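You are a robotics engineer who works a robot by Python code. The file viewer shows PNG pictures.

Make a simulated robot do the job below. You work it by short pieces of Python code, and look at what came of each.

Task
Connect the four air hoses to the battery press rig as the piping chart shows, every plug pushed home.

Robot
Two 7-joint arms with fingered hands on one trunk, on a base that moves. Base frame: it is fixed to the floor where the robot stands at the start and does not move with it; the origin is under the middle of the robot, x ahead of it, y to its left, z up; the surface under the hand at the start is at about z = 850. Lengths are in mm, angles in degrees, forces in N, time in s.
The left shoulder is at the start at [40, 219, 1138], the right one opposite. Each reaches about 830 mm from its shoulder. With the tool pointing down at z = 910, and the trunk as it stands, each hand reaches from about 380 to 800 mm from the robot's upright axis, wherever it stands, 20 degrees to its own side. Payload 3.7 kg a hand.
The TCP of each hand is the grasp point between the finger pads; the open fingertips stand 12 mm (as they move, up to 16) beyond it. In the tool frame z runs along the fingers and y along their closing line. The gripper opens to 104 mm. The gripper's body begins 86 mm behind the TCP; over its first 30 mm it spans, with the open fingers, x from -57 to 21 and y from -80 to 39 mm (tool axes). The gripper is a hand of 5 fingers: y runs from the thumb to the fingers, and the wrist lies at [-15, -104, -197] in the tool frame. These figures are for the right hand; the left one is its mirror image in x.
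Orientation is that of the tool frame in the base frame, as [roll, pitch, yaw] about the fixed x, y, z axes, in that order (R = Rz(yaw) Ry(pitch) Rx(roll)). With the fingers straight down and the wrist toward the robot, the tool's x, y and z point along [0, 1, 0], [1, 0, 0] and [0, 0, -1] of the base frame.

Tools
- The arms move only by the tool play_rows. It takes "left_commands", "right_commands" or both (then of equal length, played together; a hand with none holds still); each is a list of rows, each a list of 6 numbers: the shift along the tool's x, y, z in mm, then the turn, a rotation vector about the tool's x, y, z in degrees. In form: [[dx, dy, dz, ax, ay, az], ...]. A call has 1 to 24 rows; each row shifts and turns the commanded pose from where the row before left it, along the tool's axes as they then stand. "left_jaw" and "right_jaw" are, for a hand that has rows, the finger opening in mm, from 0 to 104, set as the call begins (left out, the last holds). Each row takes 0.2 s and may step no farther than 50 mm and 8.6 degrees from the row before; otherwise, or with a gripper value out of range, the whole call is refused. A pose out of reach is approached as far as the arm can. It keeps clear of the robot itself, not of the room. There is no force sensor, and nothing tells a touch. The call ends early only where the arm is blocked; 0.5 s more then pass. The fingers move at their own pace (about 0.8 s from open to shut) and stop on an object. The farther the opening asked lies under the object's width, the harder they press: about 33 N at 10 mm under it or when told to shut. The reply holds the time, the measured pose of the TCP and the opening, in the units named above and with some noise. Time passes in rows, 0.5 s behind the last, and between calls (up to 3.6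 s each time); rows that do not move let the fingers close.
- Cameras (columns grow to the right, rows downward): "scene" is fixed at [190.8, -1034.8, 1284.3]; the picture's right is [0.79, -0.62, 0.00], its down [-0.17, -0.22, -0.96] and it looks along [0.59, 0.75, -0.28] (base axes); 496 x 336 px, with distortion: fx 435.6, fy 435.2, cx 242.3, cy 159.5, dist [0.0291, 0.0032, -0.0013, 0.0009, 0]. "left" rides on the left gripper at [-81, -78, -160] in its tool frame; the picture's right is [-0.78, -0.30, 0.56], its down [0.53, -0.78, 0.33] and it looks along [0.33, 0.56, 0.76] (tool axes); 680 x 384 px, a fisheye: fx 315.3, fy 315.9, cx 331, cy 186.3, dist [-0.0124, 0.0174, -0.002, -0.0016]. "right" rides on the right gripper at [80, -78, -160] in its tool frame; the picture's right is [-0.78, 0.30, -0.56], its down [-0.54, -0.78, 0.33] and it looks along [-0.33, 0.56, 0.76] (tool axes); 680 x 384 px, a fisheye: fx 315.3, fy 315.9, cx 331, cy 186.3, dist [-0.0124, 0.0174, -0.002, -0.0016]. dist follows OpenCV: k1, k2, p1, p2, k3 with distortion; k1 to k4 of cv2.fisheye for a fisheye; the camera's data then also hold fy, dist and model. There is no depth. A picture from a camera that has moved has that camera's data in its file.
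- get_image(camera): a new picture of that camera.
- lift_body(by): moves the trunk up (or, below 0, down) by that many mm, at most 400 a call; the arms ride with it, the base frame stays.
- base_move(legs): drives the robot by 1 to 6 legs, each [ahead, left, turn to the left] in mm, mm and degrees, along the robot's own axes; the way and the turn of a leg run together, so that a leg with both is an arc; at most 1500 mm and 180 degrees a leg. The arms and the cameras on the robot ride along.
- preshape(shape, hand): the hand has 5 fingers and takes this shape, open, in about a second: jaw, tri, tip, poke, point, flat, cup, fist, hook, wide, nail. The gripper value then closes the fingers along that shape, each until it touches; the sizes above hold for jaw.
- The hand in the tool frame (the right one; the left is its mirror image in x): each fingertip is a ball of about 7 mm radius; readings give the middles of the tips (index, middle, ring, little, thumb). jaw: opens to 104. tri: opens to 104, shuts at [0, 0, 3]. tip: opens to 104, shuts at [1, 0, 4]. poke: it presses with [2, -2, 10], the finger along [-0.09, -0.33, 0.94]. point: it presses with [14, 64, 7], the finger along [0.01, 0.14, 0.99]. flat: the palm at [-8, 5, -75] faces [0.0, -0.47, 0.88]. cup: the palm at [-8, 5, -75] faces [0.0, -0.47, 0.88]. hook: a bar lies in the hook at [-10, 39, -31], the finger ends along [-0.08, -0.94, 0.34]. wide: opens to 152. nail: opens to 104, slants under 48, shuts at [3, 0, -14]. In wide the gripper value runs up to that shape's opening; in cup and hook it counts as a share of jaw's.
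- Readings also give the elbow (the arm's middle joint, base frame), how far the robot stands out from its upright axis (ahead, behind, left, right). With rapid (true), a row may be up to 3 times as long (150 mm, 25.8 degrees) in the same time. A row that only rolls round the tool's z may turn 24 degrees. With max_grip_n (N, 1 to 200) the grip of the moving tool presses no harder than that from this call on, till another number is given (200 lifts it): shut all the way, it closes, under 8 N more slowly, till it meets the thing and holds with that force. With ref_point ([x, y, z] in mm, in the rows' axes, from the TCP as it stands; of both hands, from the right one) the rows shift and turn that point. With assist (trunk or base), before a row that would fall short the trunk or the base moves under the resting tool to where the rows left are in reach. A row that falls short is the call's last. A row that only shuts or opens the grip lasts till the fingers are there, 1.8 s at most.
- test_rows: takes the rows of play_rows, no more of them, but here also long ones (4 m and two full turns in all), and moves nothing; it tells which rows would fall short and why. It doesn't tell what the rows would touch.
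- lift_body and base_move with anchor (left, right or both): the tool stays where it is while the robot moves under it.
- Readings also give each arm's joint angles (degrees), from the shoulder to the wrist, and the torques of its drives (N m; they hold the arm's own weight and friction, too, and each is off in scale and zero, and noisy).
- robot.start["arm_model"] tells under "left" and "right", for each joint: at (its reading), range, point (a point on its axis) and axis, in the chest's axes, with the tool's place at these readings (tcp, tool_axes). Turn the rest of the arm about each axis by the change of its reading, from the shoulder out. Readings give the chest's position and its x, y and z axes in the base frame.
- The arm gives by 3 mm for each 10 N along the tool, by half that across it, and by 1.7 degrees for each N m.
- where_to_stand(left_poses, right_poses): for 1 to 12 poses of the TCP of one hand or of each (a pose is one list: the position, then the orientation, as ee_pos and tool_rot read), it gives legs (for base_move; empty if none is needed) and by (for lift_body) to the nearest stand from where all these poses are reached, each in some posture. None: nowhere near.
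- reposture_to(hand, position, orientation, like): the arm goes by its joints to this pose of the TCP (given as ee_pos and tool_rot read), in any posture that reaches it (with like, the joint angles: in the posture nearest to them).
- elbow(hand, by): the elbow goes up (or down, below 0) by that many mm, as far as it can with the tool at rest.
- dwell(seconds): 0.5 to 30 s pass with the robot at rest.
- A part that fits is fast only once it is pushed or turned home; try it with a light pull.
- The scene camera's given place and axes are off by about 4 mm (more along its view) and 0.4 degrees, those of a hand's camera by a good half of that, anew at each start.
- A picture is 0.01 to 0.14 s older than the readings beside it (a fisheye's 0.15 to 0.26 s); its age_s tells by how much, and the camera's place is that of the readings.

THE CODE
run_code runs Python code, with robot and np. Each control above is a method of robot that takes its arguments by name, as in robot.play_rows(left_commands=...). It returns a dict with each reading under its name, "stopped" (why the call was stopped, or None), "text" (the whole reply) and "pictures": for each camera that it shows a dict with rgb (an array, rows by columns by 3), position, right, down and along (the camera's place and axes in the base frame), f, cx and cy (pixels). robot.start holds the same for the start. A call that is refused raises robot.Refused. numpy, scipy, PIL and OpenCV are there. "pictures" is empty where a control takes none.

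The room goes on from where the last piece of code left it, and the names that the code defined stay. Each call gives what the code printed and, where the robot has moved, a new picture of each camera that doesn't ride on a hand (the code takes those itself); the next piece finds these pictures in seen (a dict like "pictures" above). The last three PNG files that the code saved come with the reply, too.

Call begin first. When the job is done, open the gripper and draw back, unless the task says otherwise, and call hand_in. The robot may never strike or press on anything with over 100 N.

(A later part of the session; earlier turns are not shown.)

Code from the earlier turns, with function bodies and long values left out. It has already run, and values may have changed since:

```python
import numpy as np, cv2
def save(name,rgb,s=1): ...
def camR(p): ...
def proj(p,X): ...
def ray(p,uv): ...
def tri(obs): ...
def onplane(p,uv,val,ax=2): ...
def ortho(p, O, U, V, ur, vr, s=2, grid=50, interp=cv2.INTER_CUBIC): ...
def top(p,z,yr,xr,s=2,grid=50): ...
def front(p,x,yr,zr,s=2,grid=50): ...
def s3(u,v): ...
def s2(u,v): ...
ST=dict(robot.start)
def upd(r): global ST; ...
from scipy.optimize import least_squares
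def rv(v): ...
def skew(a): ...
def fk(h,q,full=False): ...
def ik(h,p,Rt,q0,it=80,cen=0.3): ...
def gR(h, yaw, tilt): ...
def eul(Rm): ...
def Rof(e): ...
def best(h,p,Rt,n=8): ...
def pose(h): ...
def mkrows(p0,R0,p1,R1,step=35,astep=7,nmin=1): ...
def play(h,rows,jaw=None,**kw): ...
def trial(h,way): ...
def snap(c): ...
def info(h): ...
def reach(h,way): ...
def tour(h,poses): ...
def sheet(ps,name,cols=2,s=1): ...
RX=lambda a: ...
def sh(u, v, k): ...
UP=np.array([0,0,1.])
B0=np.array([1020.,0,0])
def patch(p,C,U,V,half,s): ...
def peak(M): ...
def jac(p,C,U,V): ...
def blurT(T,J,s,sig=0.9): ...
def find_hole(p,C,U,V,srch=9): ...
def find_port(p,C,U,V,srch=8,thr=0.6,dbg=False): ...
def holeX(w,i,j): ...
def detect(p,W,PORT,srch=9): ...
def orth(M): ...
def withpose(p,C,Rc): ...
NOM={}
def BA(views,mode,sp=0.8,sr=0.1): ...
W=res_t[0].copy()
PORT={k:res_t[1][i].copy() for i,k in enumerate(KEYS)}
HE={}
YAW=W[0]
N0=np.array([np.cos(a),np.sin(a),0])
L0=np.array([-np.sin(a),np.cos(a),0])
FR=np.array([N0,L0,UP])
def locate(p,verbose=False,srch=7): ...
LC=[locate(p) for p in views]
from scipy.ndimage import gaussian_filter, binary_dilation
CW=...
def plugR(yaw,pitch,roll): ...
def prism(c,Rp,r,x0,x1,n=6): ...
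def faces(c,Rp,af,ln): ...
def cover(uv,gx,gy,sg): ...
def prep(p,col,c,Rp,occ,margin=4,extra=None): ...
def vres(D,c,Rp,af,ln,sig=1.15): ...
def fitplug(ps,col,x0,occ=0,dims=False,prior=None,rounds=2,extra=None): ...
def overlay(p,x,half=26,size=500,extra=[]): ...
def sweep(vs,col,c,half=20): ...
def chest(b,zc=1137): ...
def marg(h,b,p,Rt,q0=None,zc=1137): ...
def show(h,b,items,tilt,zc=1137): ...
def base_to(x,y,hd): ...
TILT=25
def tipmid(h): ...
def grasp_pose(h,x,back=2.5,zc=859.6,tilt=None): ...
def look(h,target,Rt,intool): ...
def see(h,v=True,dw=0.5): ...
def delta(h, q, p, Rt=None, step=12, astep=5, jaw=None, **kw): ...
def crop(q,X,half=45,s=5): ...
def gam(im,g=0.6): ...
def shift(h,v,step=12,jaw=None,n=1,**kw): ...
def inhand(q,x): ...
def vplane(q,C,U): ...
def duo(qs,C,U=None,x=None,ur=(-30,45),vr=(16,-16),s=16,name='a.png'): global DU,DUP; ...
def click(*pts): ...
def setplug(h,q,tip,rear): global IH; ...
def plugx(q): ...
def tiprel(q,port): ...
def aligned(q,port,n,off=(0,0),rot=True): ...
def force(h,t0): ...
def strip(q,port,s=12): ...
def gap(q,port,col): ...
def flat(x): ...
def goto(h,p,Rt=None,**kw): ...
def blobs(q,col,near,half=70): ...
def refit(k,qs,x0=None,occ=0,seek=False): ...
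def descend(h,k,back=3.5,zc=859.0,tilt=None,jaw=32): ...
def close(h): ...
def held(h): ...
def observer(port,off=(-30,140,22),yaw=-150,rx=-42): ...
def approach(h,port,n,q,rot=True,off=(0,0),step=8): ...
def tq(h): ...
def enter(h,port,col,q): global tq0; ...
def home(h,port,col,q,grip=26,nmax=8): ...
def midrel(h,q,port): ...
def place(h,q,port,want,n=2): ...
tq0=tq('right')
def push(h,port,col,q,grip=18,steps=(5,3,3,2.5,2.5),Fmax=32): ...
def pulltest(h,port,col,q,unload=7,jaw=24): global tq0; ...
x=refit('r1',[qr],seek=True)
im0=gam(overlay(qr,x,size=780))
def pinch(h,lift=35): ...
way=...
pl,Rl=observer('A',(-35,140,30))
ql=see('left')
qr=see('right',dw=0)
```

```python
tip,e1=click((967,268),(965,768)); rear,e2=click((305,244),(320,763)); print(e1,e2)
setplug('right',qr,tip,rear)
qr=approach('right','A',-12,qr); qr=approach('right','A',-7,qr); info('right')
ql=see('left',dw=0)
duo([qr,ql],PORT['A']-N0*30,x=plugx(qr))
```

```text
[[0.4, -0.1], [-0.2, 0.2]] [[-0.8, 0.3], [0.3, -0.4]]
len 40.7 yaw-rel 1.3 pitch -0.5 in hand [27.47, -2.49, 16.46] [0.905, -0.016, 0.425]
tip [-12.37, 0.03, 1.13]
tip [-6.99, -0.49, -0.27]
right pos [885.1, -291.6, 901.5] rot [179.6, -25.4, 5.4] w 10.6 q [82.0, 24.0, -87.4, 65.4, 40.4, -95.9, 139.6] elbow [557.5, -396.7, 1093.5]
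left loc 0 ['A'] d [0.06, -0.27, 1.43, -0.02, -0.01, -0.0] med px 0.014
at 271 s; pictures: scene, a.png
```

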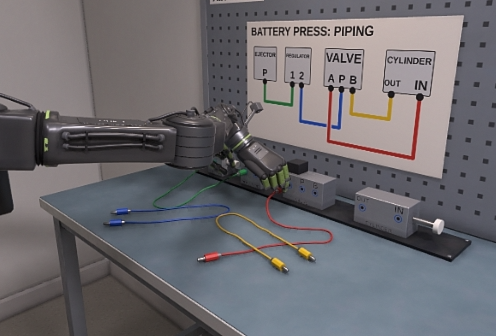

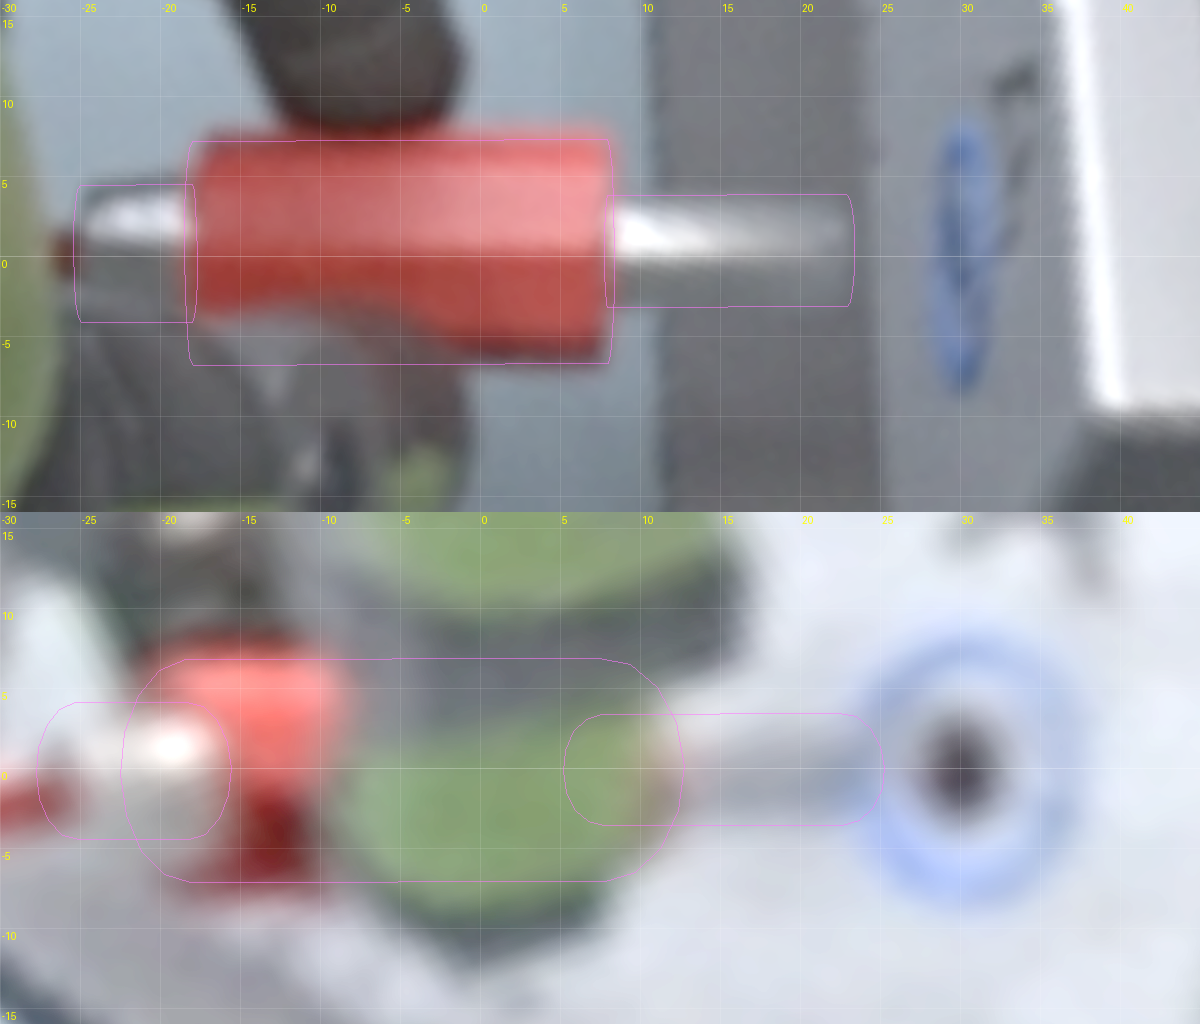

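```python
def advance(h,port,col,q,goal=6.0):
    ims=[]; g=gap(q,port,col)
    for i in range(4):
        if g<=goal: break
        t=tiprel(q,port); d=min(4.5,g-goal+2)
        shift(h,FR.T@np.array([d,np.clip(-0.4*t[1],-.5,.5),np.clip(-0.4*t[2],-.5,.5)]),step=2.5,max_grip_n=17); q=see(h,False,dw=0); F=force(h,tq0); g=gap(q,port,col); t=tiprel(q,port)
        f=ST[h+'_fingertips']
        print('tip',t,'F',F,'gap',g,'w',ST[h+'_grip_width'],f[0],f[4]); ims.append(strip(q,port))
        if F[0]>14 or abs(f[0][0]-f[4][0])>5 or t[0]-(15-g)>6: print('halt'); break
    if ims: sheet(ims,'b.png',2)
    return q
qr=enter('right','A','red',qr)
if gap(qr,'A','red')<11.5: qr=advance('right','A','red',qr)
```

```text
tip [-2.03, 0.05, -0.11]
tip [2.59, 0.9, -0.09] F [-0.3, 0.5, 0.8] gap 12.25 w 10.6 [1.0, 10.5, 3.6] [0.2, -14.6, 3.0]
tip [5.35, -0.62, -1.09] F [4.0, 1.0, 0.5] gap 10.75 w 10.2 [2.2, 10.0, 4.4] [-0.7, -12.9, 2.0]
tip [10.13, 0.55, -0.29] F [4.1, 1.1, 1.0] gap 7.25 w 10.0 [1.7, 8.6, 2.0] [-0.7, -12.9, 2.0]
tip [11.56, 1.25, -0.38] F [9.2, -0.0, -0.3] gap 5.75 w 10.9 [0.7, 8.3, 3.8] [-0.7, -12.9, 2.0]
at 277 s; pictures: scene, a.png, b.png
```

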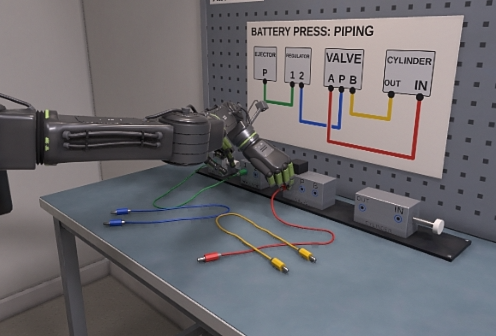

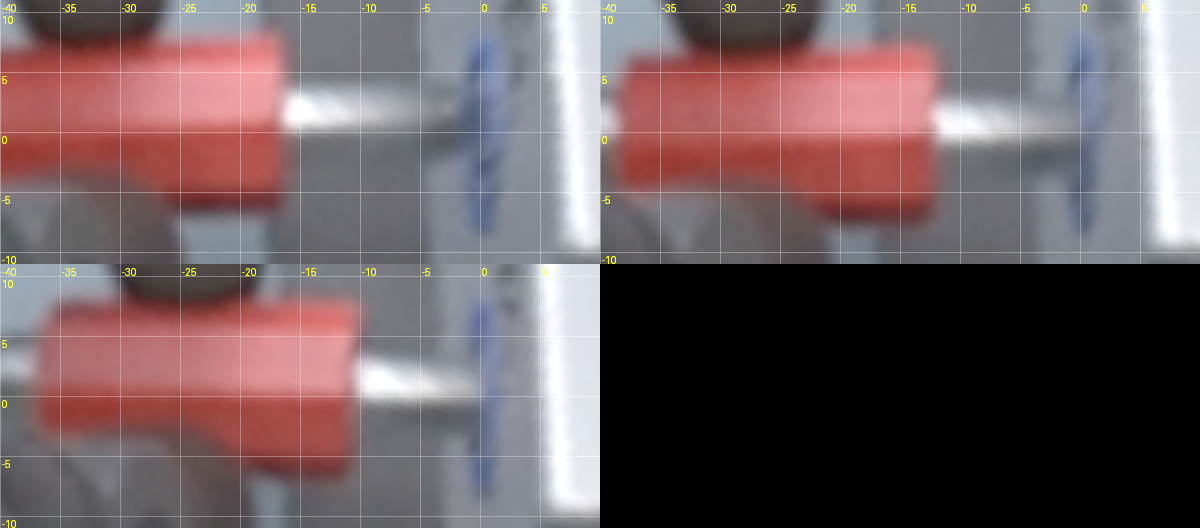

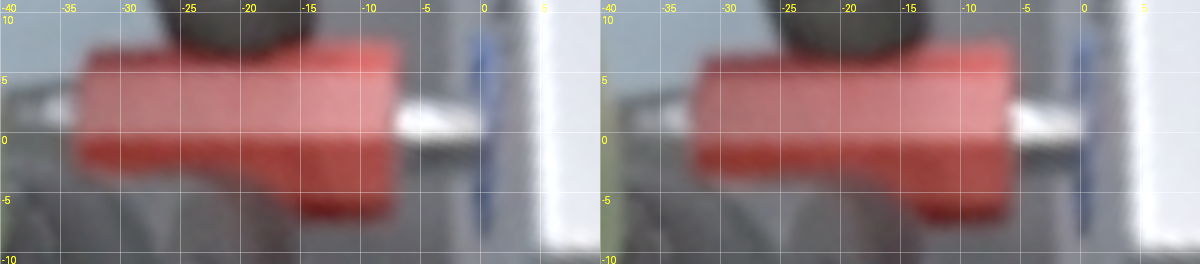

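```python
def shoulder(h,port,col,q,jaw=24,unload=2.5):
    global tq0
    shift(h,-N0*unload,step=3); play(h,[[0]*6]*3,jaw=jaw); q=see(h,False); g=gap(q,port,col); print('free gap',g)
    assert g<9
    q=place(h,q,port,[-(g+26+5.3),-0.2,-0.8],3); tq0=tq(h)
    play(h,[[0]*6]*3,jaw=0,max_grip_n=12); q=see(h,False)
    f=ST[h+'_fingertips']; print('w',ST[h+'_grip_width'],f[0],f[4],midrel(h,q,port),'gap',gap(q,port,col))
    save('b.png',strip(q,port)); return q
qr=shoulder('right','A','red',qr)
if gap(qr,'A','red')<8: qr=push('right','A','red',qr,steps=(5,3.5,3,2.5,2.5,2.5))
```

```text
free gap 5.25
mid [-36.2  -0.    0.1]
w 6.5 [1.2, 7.7, 3.9] [-0.6, -13.0, 2.1] [-36.6  -0.6  -0.5] gap 4.75
mid [-35.4  -0.6   0.4] F [9.8, 1.2, -1.9] gap 4.75 w 2.9 [1.2, 7.7, 3.9] [-1.3, -8.4, 1.6]
mid [-33.8  -0.1   0.7] F [16.7, 1.8, -2.7] gap 4.25 w 3.3 [1.3, 8.2, 5.1] [-1.5, -9.9, 2.1]
mid [-33.   -0.6   0.8] F [21.8, 1.8, -2.9] gap 4.0 w 2.2 [1.3, 8.2, 5.1] [-2.0, -10.3, 2.8]
mid [-25.9  -0.2   2. ] F [13.7, 1.5, -5.8] gap 4.0 w 0.2 [2.7, 8.3, 4.5] [-7.2, -8.8, 1.5]
halt
at 292 s; pictures: scene, b.png, a.png
```

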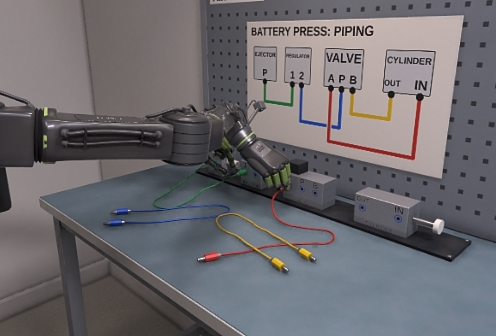

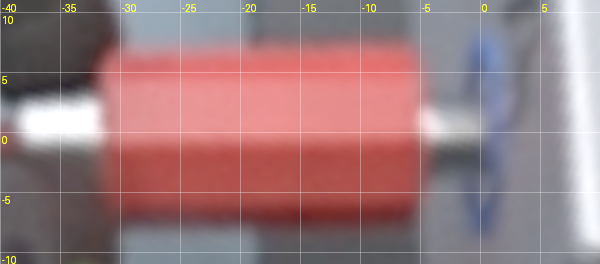

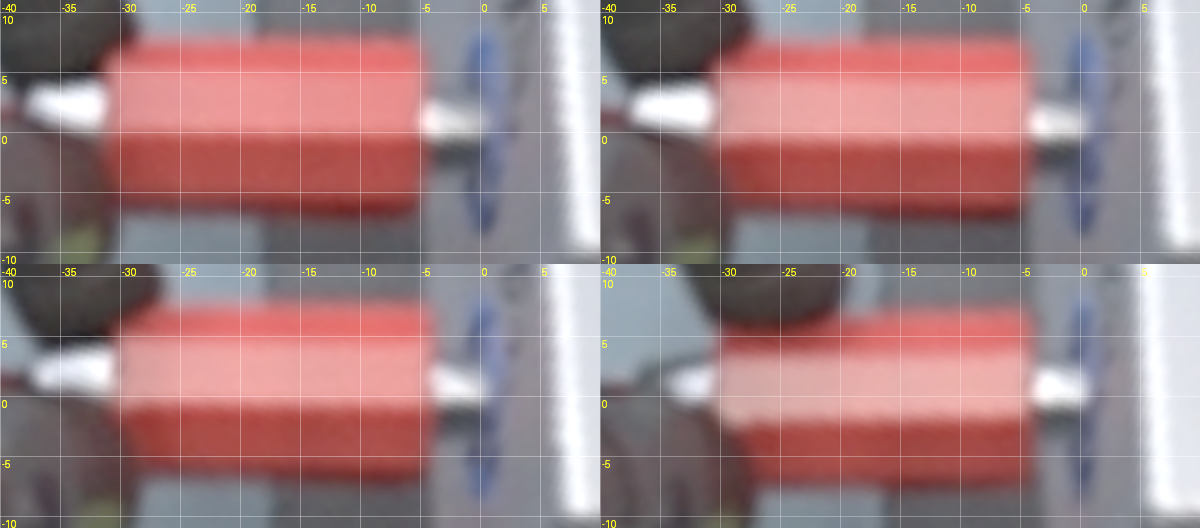

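```python
def shoulder(h,port,col,q,jaw=24,unload=2.5,z=-1.5,back=5.8):
    global tq0
    shift(h,-N0*unload,step=3,jaw=jaw if unload>5 else None); play(h,[[0]*6]*3,jaw=jaw); q=see(h,False); g=gap(q,port,col); print('free gap',g)
    assert g<9
    q=place(h,q,port,[-(g+26+back),-0.2,z],3); tq0=tq(h)
    play(h,[[0]*6]*3,jaw=0,max_grip_n=12); q=see(h,False)
    f=ST[h+'_fingertips']; print('w',ST[h+'_grip_width'],f[0],f[4],midrel(h,q,port),'gap',gap(q,port,col))
    save('b.png',strip(q,port)); return q
def push(h,port,col,q,grip=28,steps=(6,4,3,2.5,2.5),Fmax=36,z=-1.2):
    ims=[]; done=0
    for d in steps:
        m=midrel(h,q,port)
        shift(h,FR.T@np.array([d if not done else 1.5,np.clip(-0.4*m[1],-.5,.5),np.clip(-0.5*(m[2]-z),-.8,.8)]),step=3,max_grip_n=grip); q=see(h,False,dw=0); F=force(h,tq0); g=gap(q,port,col); m=midrel(h,q,port)
        f=ST[h+'_fingertips']
        print('mid',m,'F',F,'gap',g,'w',ST[h+'_grip_width'],f[0],f[4]); ims.append(strip(q,port))
        if done: break
        if g<0.6: done=1
        if F[0]>Fmax or abs(f[0][0]-f[4][0])>8 or abs(m[2])>4: print('halt'); break
    sheet(ims,'a.png',2); return q
qr=shoulder('right','A','red',qr,unload=6)
if gap(qr,'A','red')<8: qr=push('right','A','red',qr)
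```

```text
free gap 4.0
mid [-35.7   0.1  -1.4]
w 2.8 [1.4, 8.0, 3.5] [0.1, -10.4, 3.0] [-36.    0.1  -1.1] gap 3.75
mid [-34.   -0.8   3.8] F [12.1, 0.4, -8.3] gap 4.25 w 0.0 [2.4, 4.3, 2.6] [-1.4, -3.5, 1.1]
mid [-32.   -1.1   4.6] F [14.8, 1.8, -11.5] gap 4.25 w 0.0 [2.2, 3.8, 4.1] [-4.6, -3.2, 0.8]
halt
at 303 s; pictures: scene, b.png, a.png
```

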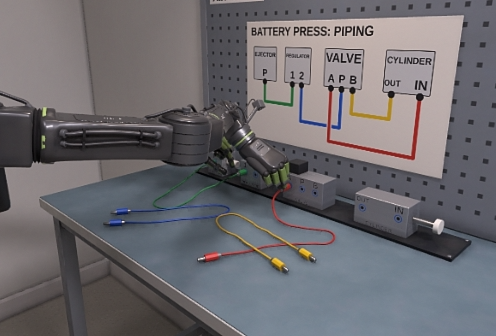

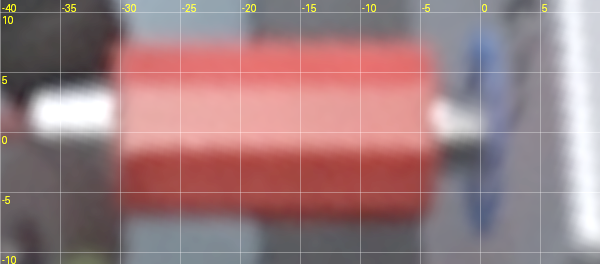

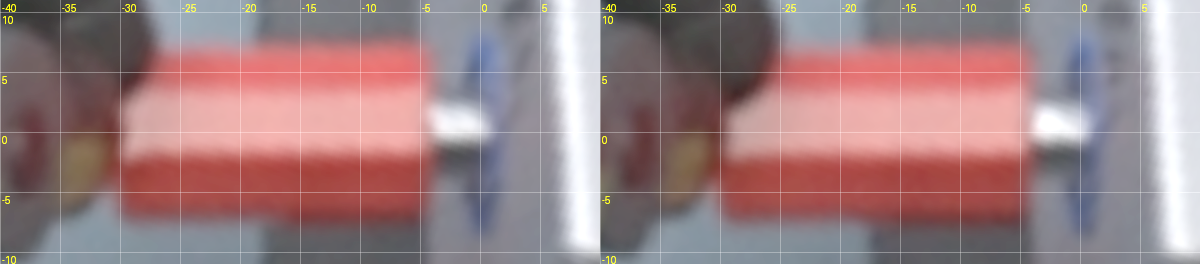

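```python
qr=shoulder('right','A','red',qr,unload=6,z=-3.0,back=5.5)
ql=see('left',False,dw=0)
duo([qr,ql],PORT['A']-N0*35,name='c.png')
```

```text
free gap 4.0
mid [-35.6  -0.2  -3.5]
w 1.5 [0.5, 7.8, 4.9] [0.6, -9.8, 3.3] [-35.8   0.   -3.3] gap 3.75
at 309 s; pictures: scene, b.png, c.png
```

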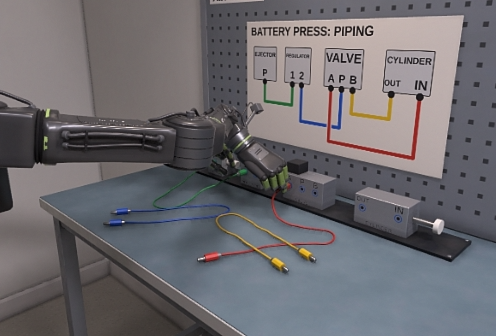

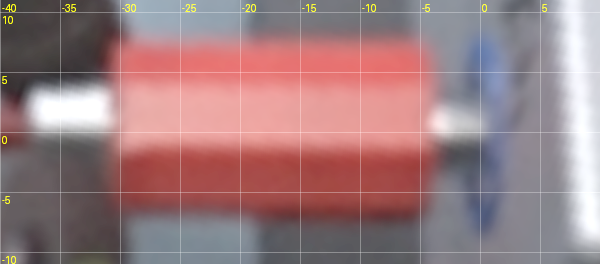

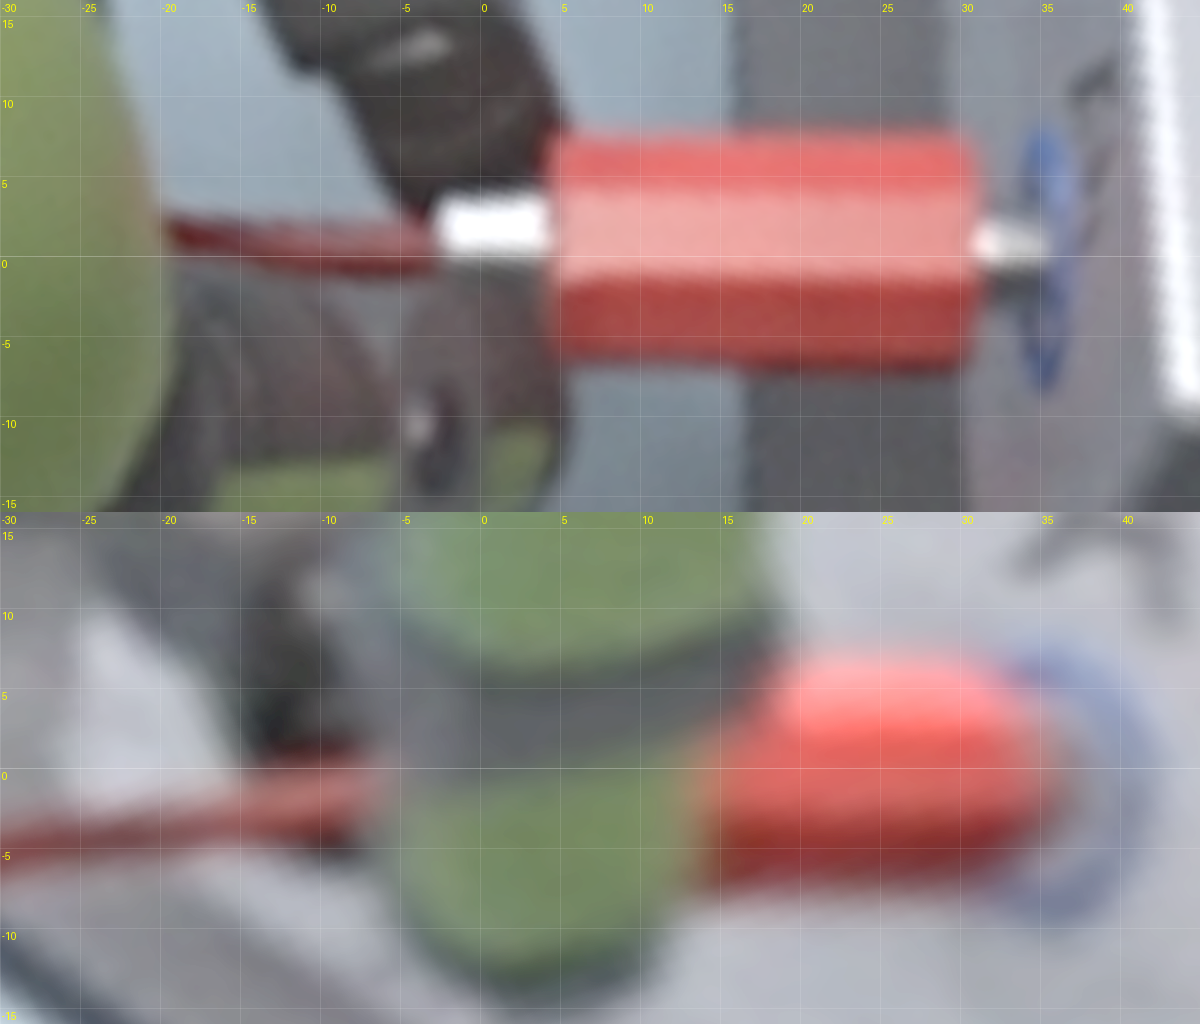

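```python
qr=push('right','A','red',qr,grip=22,steps=(6,4,3,2.5,2.5),z=-2.0)
```

```text
mid [-34.1  -1.3  -3.8] F [14.0, 2.3, 5.3] gap 3.25 w 0.3 [2.6, 1.3, 3.3] [-5.1, -2.9, 0.5]
mid [-34.2  -2.3  -7.1] F [22.8, 1.8, 5.8] gap 3.0 w 0.0 [2.6, 1.3, 3.3] [-6.1, -2.2, 0.0]
halt
at 311 s; pictures: scene, a.png
```

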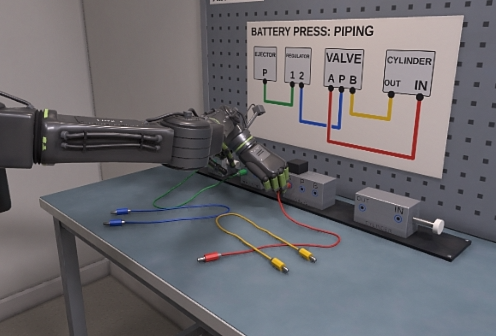

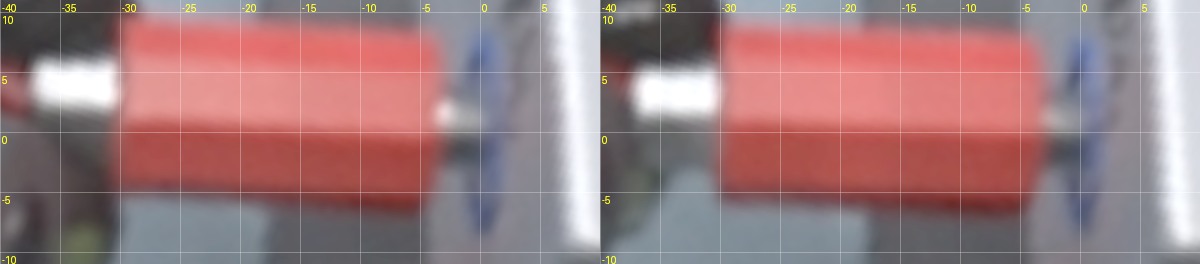

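```python
def push(h,port,col,q,grip=16,n=9,Fgoal=19):
    ims=[]; done=0; F=[0,0,0]; m0=midrel(h,q,port); g0=gap(q,port,col); tot=np.zeros(3)
    for i in range(n):
        d=np.clip((Fgoal-F[0])*0.33,0,5) if i else 5
        v=np.array([d if not done else 1.2,np.clip(-0.3*F[1],-.8,.8),np.clip(-0.3*F[2],-.8,.8)]); tot+=v
        shift(h,FR.T@v,step=2.5,max_grip_n=grip); q=see(h,False,dw=0); F=force(h,tq0); g=gap(q,port,col); m=midrel(h,q,port)
        f=ST[h+'_fingertips']
        print('cmd',tot,'mid',m,'F',F,'gap',g,'w',ST[h+'_grip_width'],f[0],f[4]); ims.append(strip(q,port))
        if done: break
        if g<0.6: done=1
        if F[0]>32 or abs(f[0][0]-f[4][0])>8 or abs(m[2]-m0[2])>3 or (m[0]-m0[0])-(g0-g)>6: print('halt'); break
    sheet(ims[-4:],'a.png',2); return q
shift('right',-N0*4,step=3,jaw=24)
qr=shoulder('right','A','red',qr,unload=2,z=-1.3,back=5.3)
qr=push('right','A','red',qr,n=6)
```

```text
free gap 3.5
mid [-34.    0.   -1.8]
w 4.6 [1.1, 8.3, 4.2] [-1.3, -9.9, 2.8] [-34.7  -0.4  -1.6] gap 3.5
cmd [5. 0. 0.] mid [-34.1  -0.8  -1.6] F [13.0, -0.3, -0.2] gap 3.5 w 3.4 [1.1, 8.3, 4.2] [-2.4, -9.8, 1.6]
cmd [7.  0.1 0.1] mid [-33.6  -1.1  -1.7] F [17.2, -0.5, -0.6] gap 3.5 w 3.4 [1.1, 8.3, 4.2] [-2.4, -9.8, 1.6]
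cmd [7.6 0.2 0.2] mid [-33.2  -1.4  -1.6] F [19.9, -0.3, -0.6] gap 3.5 w 3.5 [1.1, 8.3, 4.2] [-2.4, -9.8, 1.6]
cmd [7.6 0.3 0.4] mid [-33.   -1.6  -1.8] F [20.1, -0.4, -0.9] gap 3.5 w 3.5 [1.1, 8.3, 4.2] [-2.4, -9.8, 1.6]
cmd [7.6 0.4 0.7] mid [-32.9  -1.6  -1.9] F [20.7, -0.2, -0.9] gap 3.75 w 3.5 [1.1, 8.3, 4.2] [-3.2, -10.0, 2.1]
cmd [7.6 0.5 1. ] mid [-32.8  -1.7  -1.9] F [22.9, 0.3, -1.1] gap 3.75 w 3.5 [1.1, 8.3, 4.2] [-3.2, -10.0, 2.1]
at 322 s; pictures: scene, b.png, a.png
```

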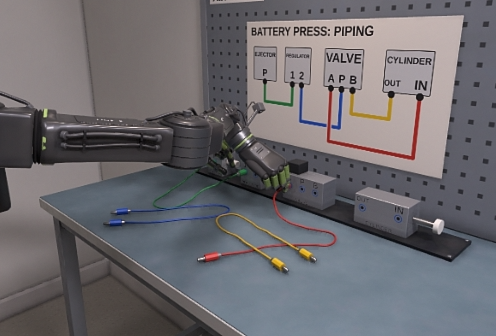

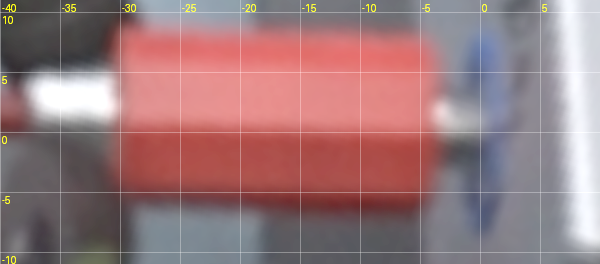

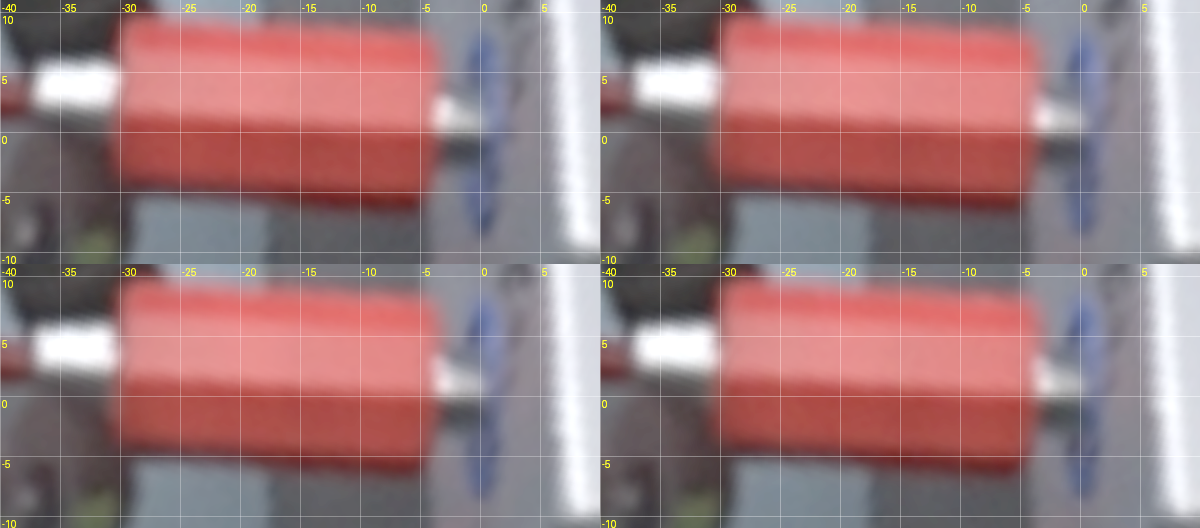

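```python
ql=see('left',dw=0)
x=np.r_[PORT['A']-N0*(3.6+13),YAW,0,0]
duo([qr,ql],PORT['A']-N0*30,x=x)
```

```text
left loc 0 [] d [0.0, 0.0, 0.0, 0.0, 0.0, 0.0] med px None
at 322 s; pictures: a.png
```

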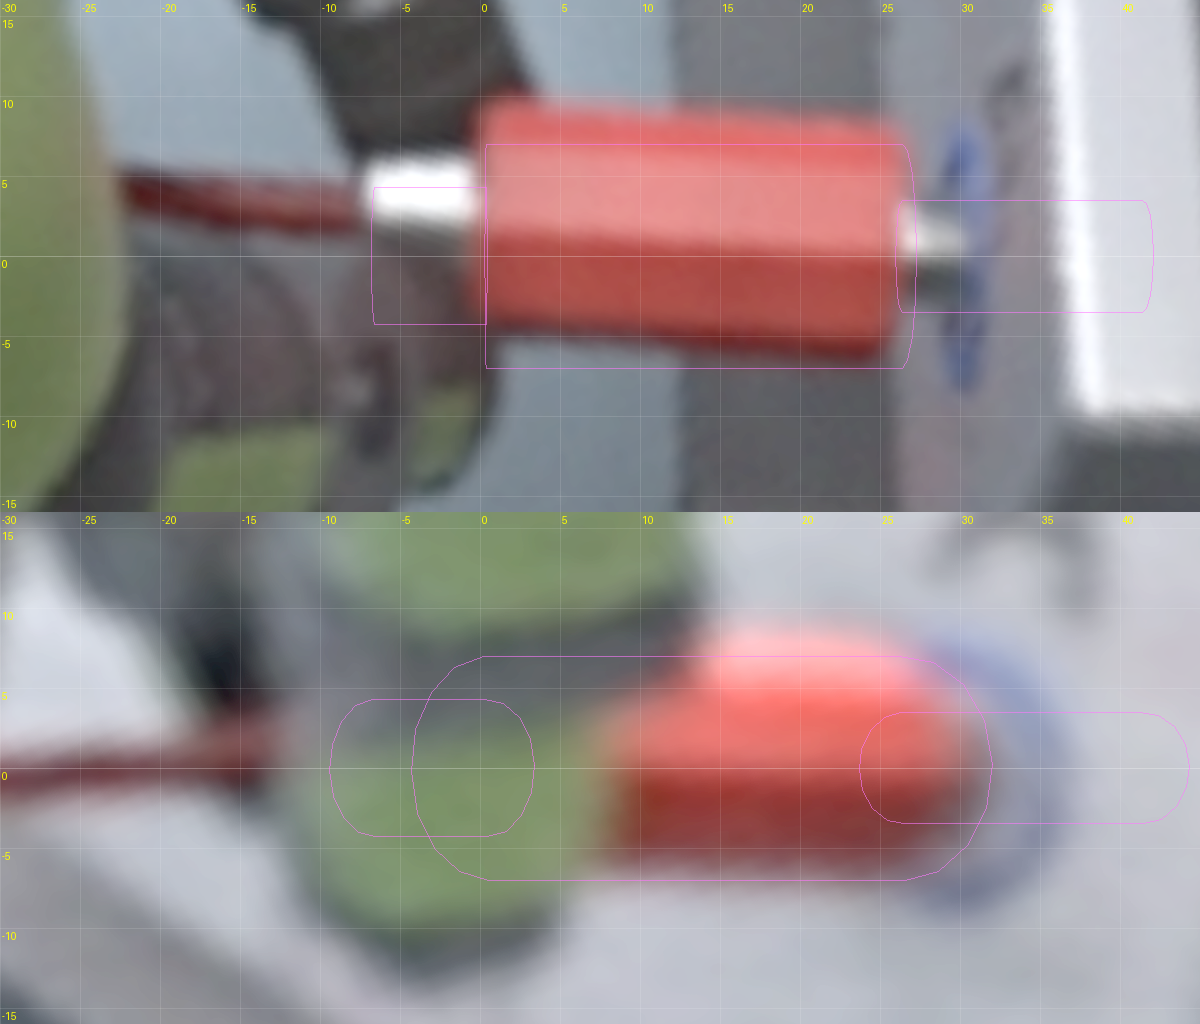

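```python
def lateral(q,port,col,g):
    # offset of the body's silhouette near its front and its rear, in the view's v direction
    C=PORT[port]; V=vplane(q,C,N0); out=[]
    for u0 in (-g-4,-g-21):
        u=np.arange(u0-2,u0+2,.5); v=np.arange(-13,13,.25)
        m=proj(q,C+u[None,:,None]*N0+v[:,None,None]*V).astype(np.float32)
        im=cv2.remap(q['rgb'].astype(np.float32),m[...,0],m[...,1],cv2.INTER_CUBIC).mean(1)
        c=(im@CW[col])/(im.mean(1)+15); d=np.gradient(gaussian_filter(c,1.5))
        out.append((v[np.argmax(np.where(v<0,d,0))]+v[np.argmin(np.where(v>0,d,0))])/2)
    return out
def nudge(h,port,col,vs,**kw):
    ims=[]
    for v in vs:
        shift(h,FR.T@np.array(v,float),step=2.5,**kw); q=see(h,False,dw=0); F=force(h,tq0); g=gap(q,port,col); m=midrel(h,q,port); f=ST[h+'_fingertips']
        print(v,'mid',m,'F',F,'gap',g,'lat',lateral(q,port,col,g),'w',ST[h+'_grip_width'],f[0],f[4]); ims.append(strip(q,port))
        if g<0.6 or F[0]>34 or abs(f[0][0]-f[4][0])>8: break
    sheet(ims[-4:],'a.png',2); return q
qr=nudge('right','A','red',[[0,1,-0.7],[0,1,-0.6],[0,0.7,-0.3]])
```

```text
[0, 1, -0.7] mid [-32.7  -1.7  -2. ] F [20.3, 1.3, -0.2] gap 3.75 lat [np.float64(1.25), np.float64(2.25)] w 3.5 [1.1, 8.3, 4.2] [-3.2, -10.0, 2.1]
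[0, 1, -0.6] mid [-32.7  -0.8  -3. ] F [21.1, 2.1, -0.8] gap 3.75 lat [np.float64(1.0), np.float64(1.75)] w 3.7 [1.1, 8.3, 4.2] [-2.2, -9.5, 2.0]
[0, 0.7, -0.3] mid [-32.6  -0.8  -2.6] F [21.0, 2.2, -1.1] gap 3.5 lat [np.float64(1.0), np.float64(1.75)] w 3.7 [1.1, 8.3, 4.2] [-2.2, -9.5, 2.0]
at 324 s; pictures: scene, a.png
```

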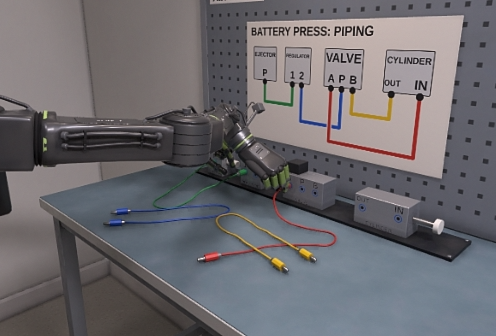

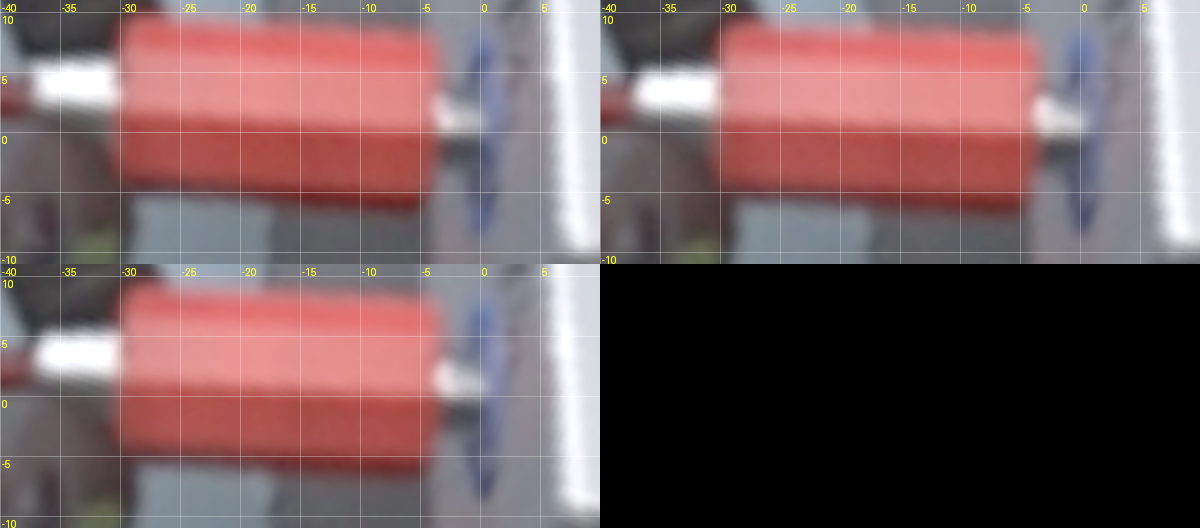

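```python
qr=nudge('right','A','red',[[1.3,0.5,0],[1.3,0.3,0],[1.3,0.3,0],[1.2,0,0]],max_grip_n=18)
```

```text
[1.3, 0.5, 0] mid [-32.3  -0.5  -2.8] F [24.1, 2.4, -0.4] gap 3.5 lat [np.float64(1.0), np.float64(1.875)] w 3.8 [0.8, 9.2, 3.9] [-2.8, -7.6, 1.4]
[1.3, 0.3, 0] mid [-32.2  -0.2  -2.7] F [23.9, 2.9, -0.2] gap 3.5 lat [np.float64(1.0), np.float64(1.875)] w 3.8 [0.8, 9.2, 3.9] [-2.8, -7.6, 1.4]
[1.3, 0.3, 0] mid [-32.2  -0.1  -2.5] F [27.0, 2.5, -0.4] gap 3.5 lat [np.float64(1.0), np.float64(2.0)] w 3.8 [0.8, 9.2, 3.9] [-2.8, -7.6, 1.4]
[1.2, 0, 0] mid [-31.9  -0.1  -2.5] F [29.3, 2.9, -0.5] gap 3.25 lat [np.float64(1.0), np.float64(2.0)] w 3.8 [0.8, 9.2, 3.9] [-2.8, -7.6, 1.4]
at 325 s; pictures: scene, a.png
```

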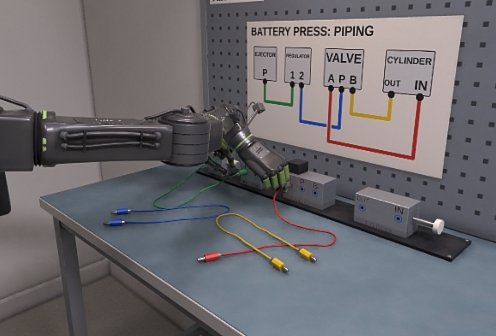

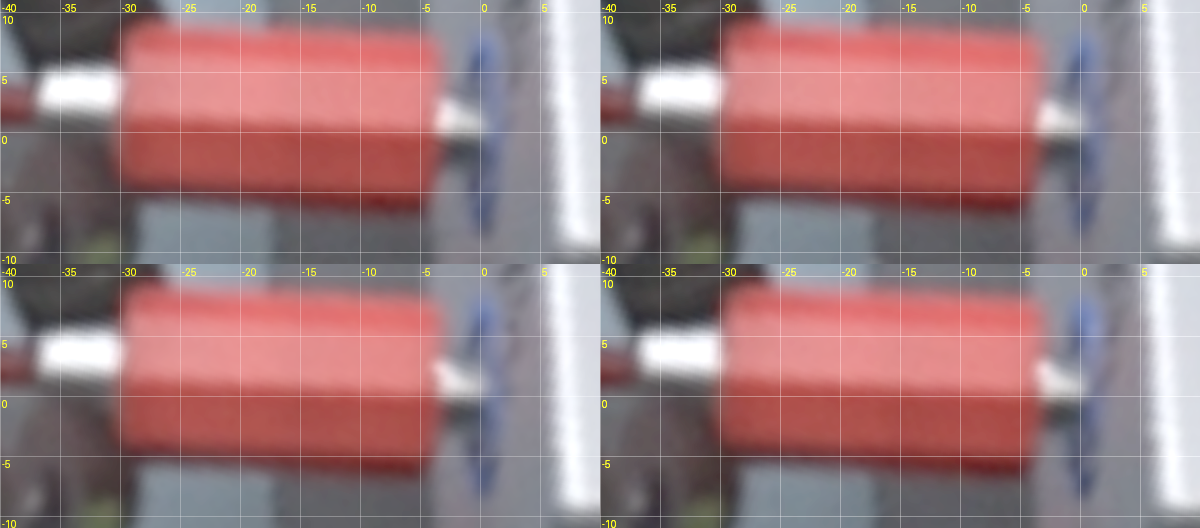

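```python
qr=nudge('right','A','red',[[-3,1,0],[0,1,-0.5],[0,1,-0.5],[0,0.8,-0.5]])
```

```text
[-3, 1, 0] mid [-30.3   1.5  -2.4] F [18.0, 3.5, -0.9] gap 0.75 lat [np.float64(0.875), np.float64(1.25)] w 3.7 [0.8, 9.2, 3.9] [-2.7, -7.3, 2.3]
[0, 1, -0.5] mid [-28.8   1.8  -2.9] F [14.7, 3.3, 0.2] gap -0.25 lat [np.float64(0.625), np.float64(1.0)] w 3.7 [0.8, 9.2, 3.9] [-2.7, -7.3, 2.3]
at 327 s; pictures: scene, a.png
```

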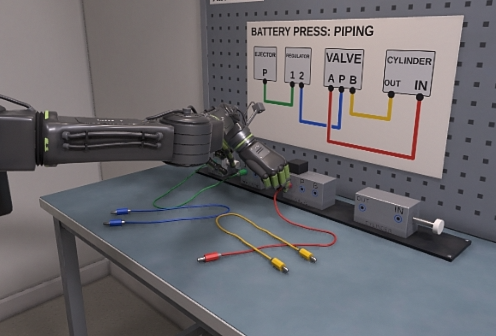

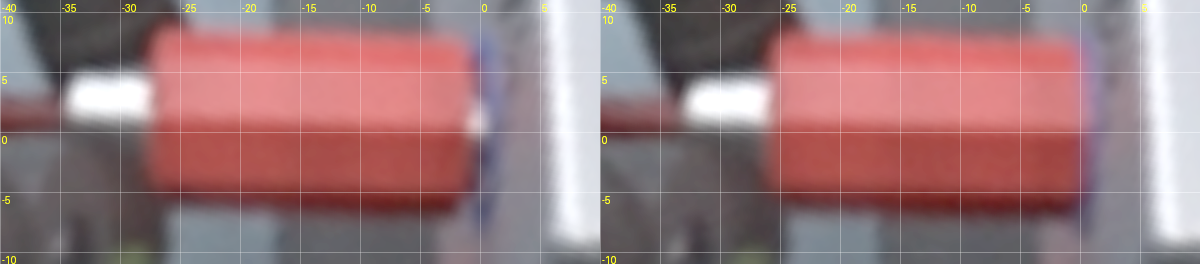

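```python
shift('right',N0*1.8,step=2); qr=see('right',False); print(gap(qr,'A','red'),force('right',tq0),midrel('right',qr,'A'))
shift('right',-N0*3-L0*2,step=3)
qr=pulltest('right','A','red',qr,unload=4)
```

```text
-0.25 [20.2, 3.3, -0.3] [-28.7   2.   -2.9]
mid [-14.6  -0.4  -0.8]
pull: gap -0.0 -> -0.0 F [-8.2, 0.8, 2.7] [-15.6   0.5  -1. ] 8.7
final gap -0.0
at 340 s; pictures: scene, a.png
```

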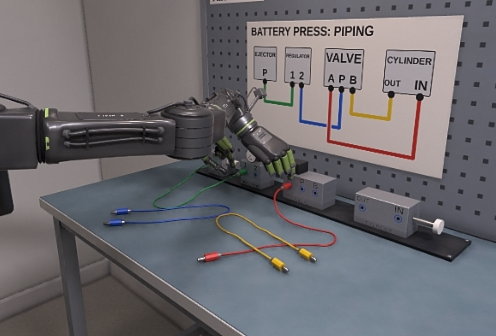

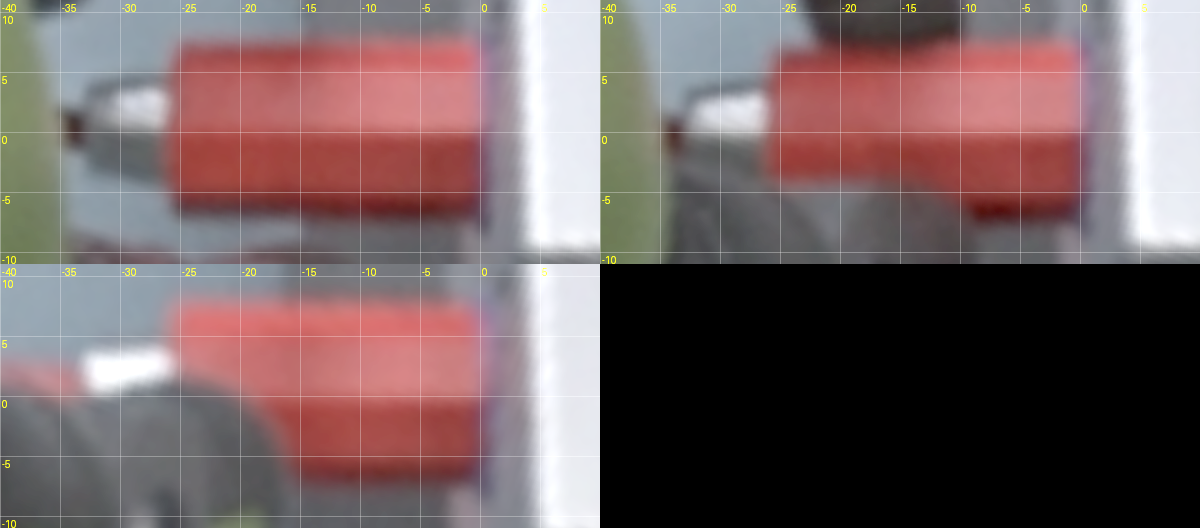

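```python
nb=N0@holeX(W,0,0); print(nb)
a7=np.radians(7.0); L7=np.array([-np.sin(a7),np.cos(a7),0])
F0=[(l,1130) for l in (-70,-165,-197,-291,-323,-355,-456,-522)]+[(-70,1073),(-165,1073),(-197,1034),(-323,1034),(-291,993),(-522,993),(-355,1073),(-456,1073),(-291,1034)]
def match(p,X,T,srch=6,thr=0.9):
    J=jac(p,X,L0,UP)
    if not np.all(np.abs(J)<10) or np.linalg.svd(J)[1].min()<0.28: return None
    im,ok=patch(p,X,L0,UP,14+srch,2)
    if not ok.all(): return None
    M=cv2.matchTemplate(im.mean(2),T,cv2.TM_CCOEFF_NORMED); k=peak(M)
    if k is None or k[2]<thr: return None
    return proj(p,X+k[0]/2*L0+k[1]/2*UP)
LM=[]
for l,z in F0:
    X=B0+l*L7+z*UP; X+=N0*(nb-2.5-N0@X)
    for it in range(2):
        bestc=None
        for p in LC:
            im,ok=patch(p,X,L0,UP,14,2); sv=np.linalg.svd(jac(p,X,L0,UP))[1].min()
            if not ok.all() or sv<0.5 or sv>10 or im.mean()<70 or im.mean(2).std()<18: continue
            T=np.ascontiguousarray(im.mean(2)); obs=[(q,match(q,X,T)) for q in LC]; obs=[o for o in obs if o[1] is not None]
            if bestc is None or len(obs)+sv>bestc[0]: bestc=(len(obs)+sv,T,obs)
        if bestc is None or len(bestc[2])<3: X=None; break
        X,e=tri(bestc[2])
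    if X is None: continue
    print(l,z,FR@X,len(bestc[2]),np.round(np.abs(e).max(),1))
    if np.abs(e).max()<0.8: LM.append((X,bestc[1]))
def locate(p,verbose=False,srch=7):
    h=p['name']; t,Rn=HE[h]
    Rt2=orth(camR(p)).T@NOM[h][1]; T2=p['position']-Rt2@NOM[h][0]
    T0=(p['tcp']+T2)/2; R0=orth(p['R']+Rt2)
    if np.linalg.norm(T2-p['tcp'])>6: print('stale reading?',T2-p['tcp'])
    def cam(d):
        Rt=rv(np.radians(d[3:]))@R0; T=T0+d[:3]
        q=withpose(p,T+Rt@t,Rn@Rt.T); q['tcp']=T; q['R']=Rt; return q
    c0=cam(np.zeros(6)); hs,po=detect(c0,W,PORT,srch)
    lm=[(X,match(c0,X,T)) for X,T in LM]; lm=[o for o in lm if o[1] is not None]
    X=np.vstack([holeX(W,hs[:,0],hs[:,1]).reshape(-1,3)]+[PORT[k][None] for k in po]+[o[0][None] for o in lm]); U=np.vstack([hs[:,2:]]+[po[k][None] for k in po]+[o[1][None] for o in lm])
    sg=np.r_[np.full(len(hs)+len(po),.12),np.full(len(lm),.25)][:,None]
    def res(d): return np.r_[((proj(cam(d),X)-U)/sg).ravel() if len(X) else [],d[:3]/0.8,d[3:]/0.08]
    s=least_squares(res,np.zeros(6),loss='soft_l1')
    s=least_squares(res,s.x,loss='cauchy',f_scale=2)
    q=cam(s.x); q['read']=(p['tcp'],p['R']); q['n']=(len(hs),list(po),len(lm)); q['raw']=p
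    if verbose or len(X)<5: print(h,'loc',q['n'],'d',np.round(s.x,2).tolist(),'med px',np.round(np.median(np.abs(proj(q,X)-U)),3) if len(X) else None)
    return q
ql=see('left')
goto('left',[720,30,1000],Rl); goto('left',[620,220,1080],gR('left',-110,0))
goto('right',[800,-260,1000],gR('right',45,20))
goto('right',[640,-170,980],gR('right',130,10)); info('right')
qr=see('right'); x=refit('b1',[qr],seek=True); save('b.png',qr['rgb'],1.5)
```

```text
1017.9293541853558
-165 1130 [1016.2 -279.9 1129.7] 3 0.1
-197 1130 [1016.  -312.3 1129.6] 4 0.2
-456 1130 [1015.8 -571.  1129.8] 3 0.1
-522 1130 [1015.7 -637.  1129.8] 5 0.1
-70 1073 [1015.9 -185.1 1073.3] 5 0.2
-165 1073 [1016.1 -280.2 1072.6] 5 0.1
-197 1034 [1015.9 -311.9 1033.9] 7 0.2
-323 1034 [1016.3 -438.3 1034. ] 4 0.2
-291 993 [1015.9 -406.3  993.1] 7 0.1
-522 993 [1015.8 -636.9  992.9] 7 0.1
-355 1073 [1016.2 -470.3 1073. ] 3 0.0
-456 1073 [1016.4 -571.3 1073.1] 5 0.2
-291 1034 [1015.9 -406.3 1034.1] 5 0.1
left loc (0, ['B'], 4) d [-0.45, 0.02, 0.63, -0.06, 0.06, -0.01] med px 0.093
right pos [637.4, -169.8, 979.5] rot [-179.9, -10.0, 130.3] w 24.7 q [88.3, 55.5, -81.8, 121.1, 79.8, -60.2, 37.3] elbow [477.4, -543.3, 1140.0]
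right loc (23, [], 9) d [0.11, -0.11, 0.34, 0.12, -0.04, -0.03] med px 0.028
blob [558.2 -81.  858.3 153.7   0.   -4.3]
b1 [559.4 -81.  858.3 153.2  -2.3  -4.2] 0.71
at 352 s; pictures: scene, b.png
```

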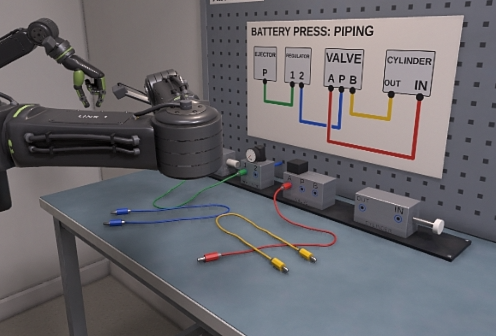

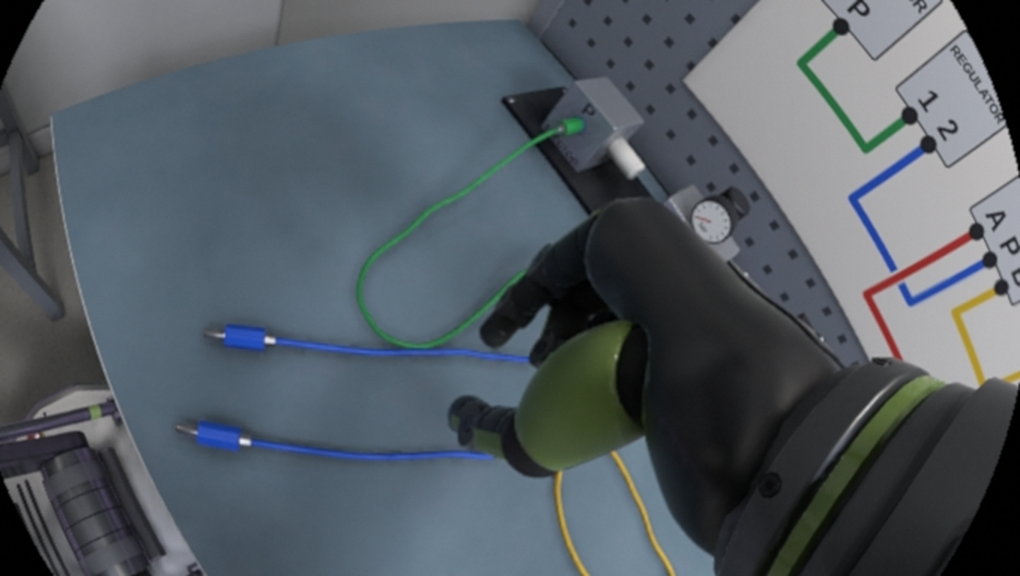

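```python
qr=descend('right','b1',back=2.5,zc=858.7)
```

```text
right loc (17, [], 0) d [-0.37, -0.08, -0.11, 0.09, -0.01, -0.09] med px 0.029
[ 0.3 -0.4  7.8]
[ 1.1 -0.2  0.7]
[ 0.1 -0.2  0.3]
right pos [564.5, -82.8, 862.5] rot [-179.7, -25.1, 153.1] w 31.7 q [70.9, 44.0, -86.3, 112.6, 90.9, -45.6, 12.5] elbow [507.9, -497.9, 1055.6]
at 358 s; pictures: scene, a.png
```

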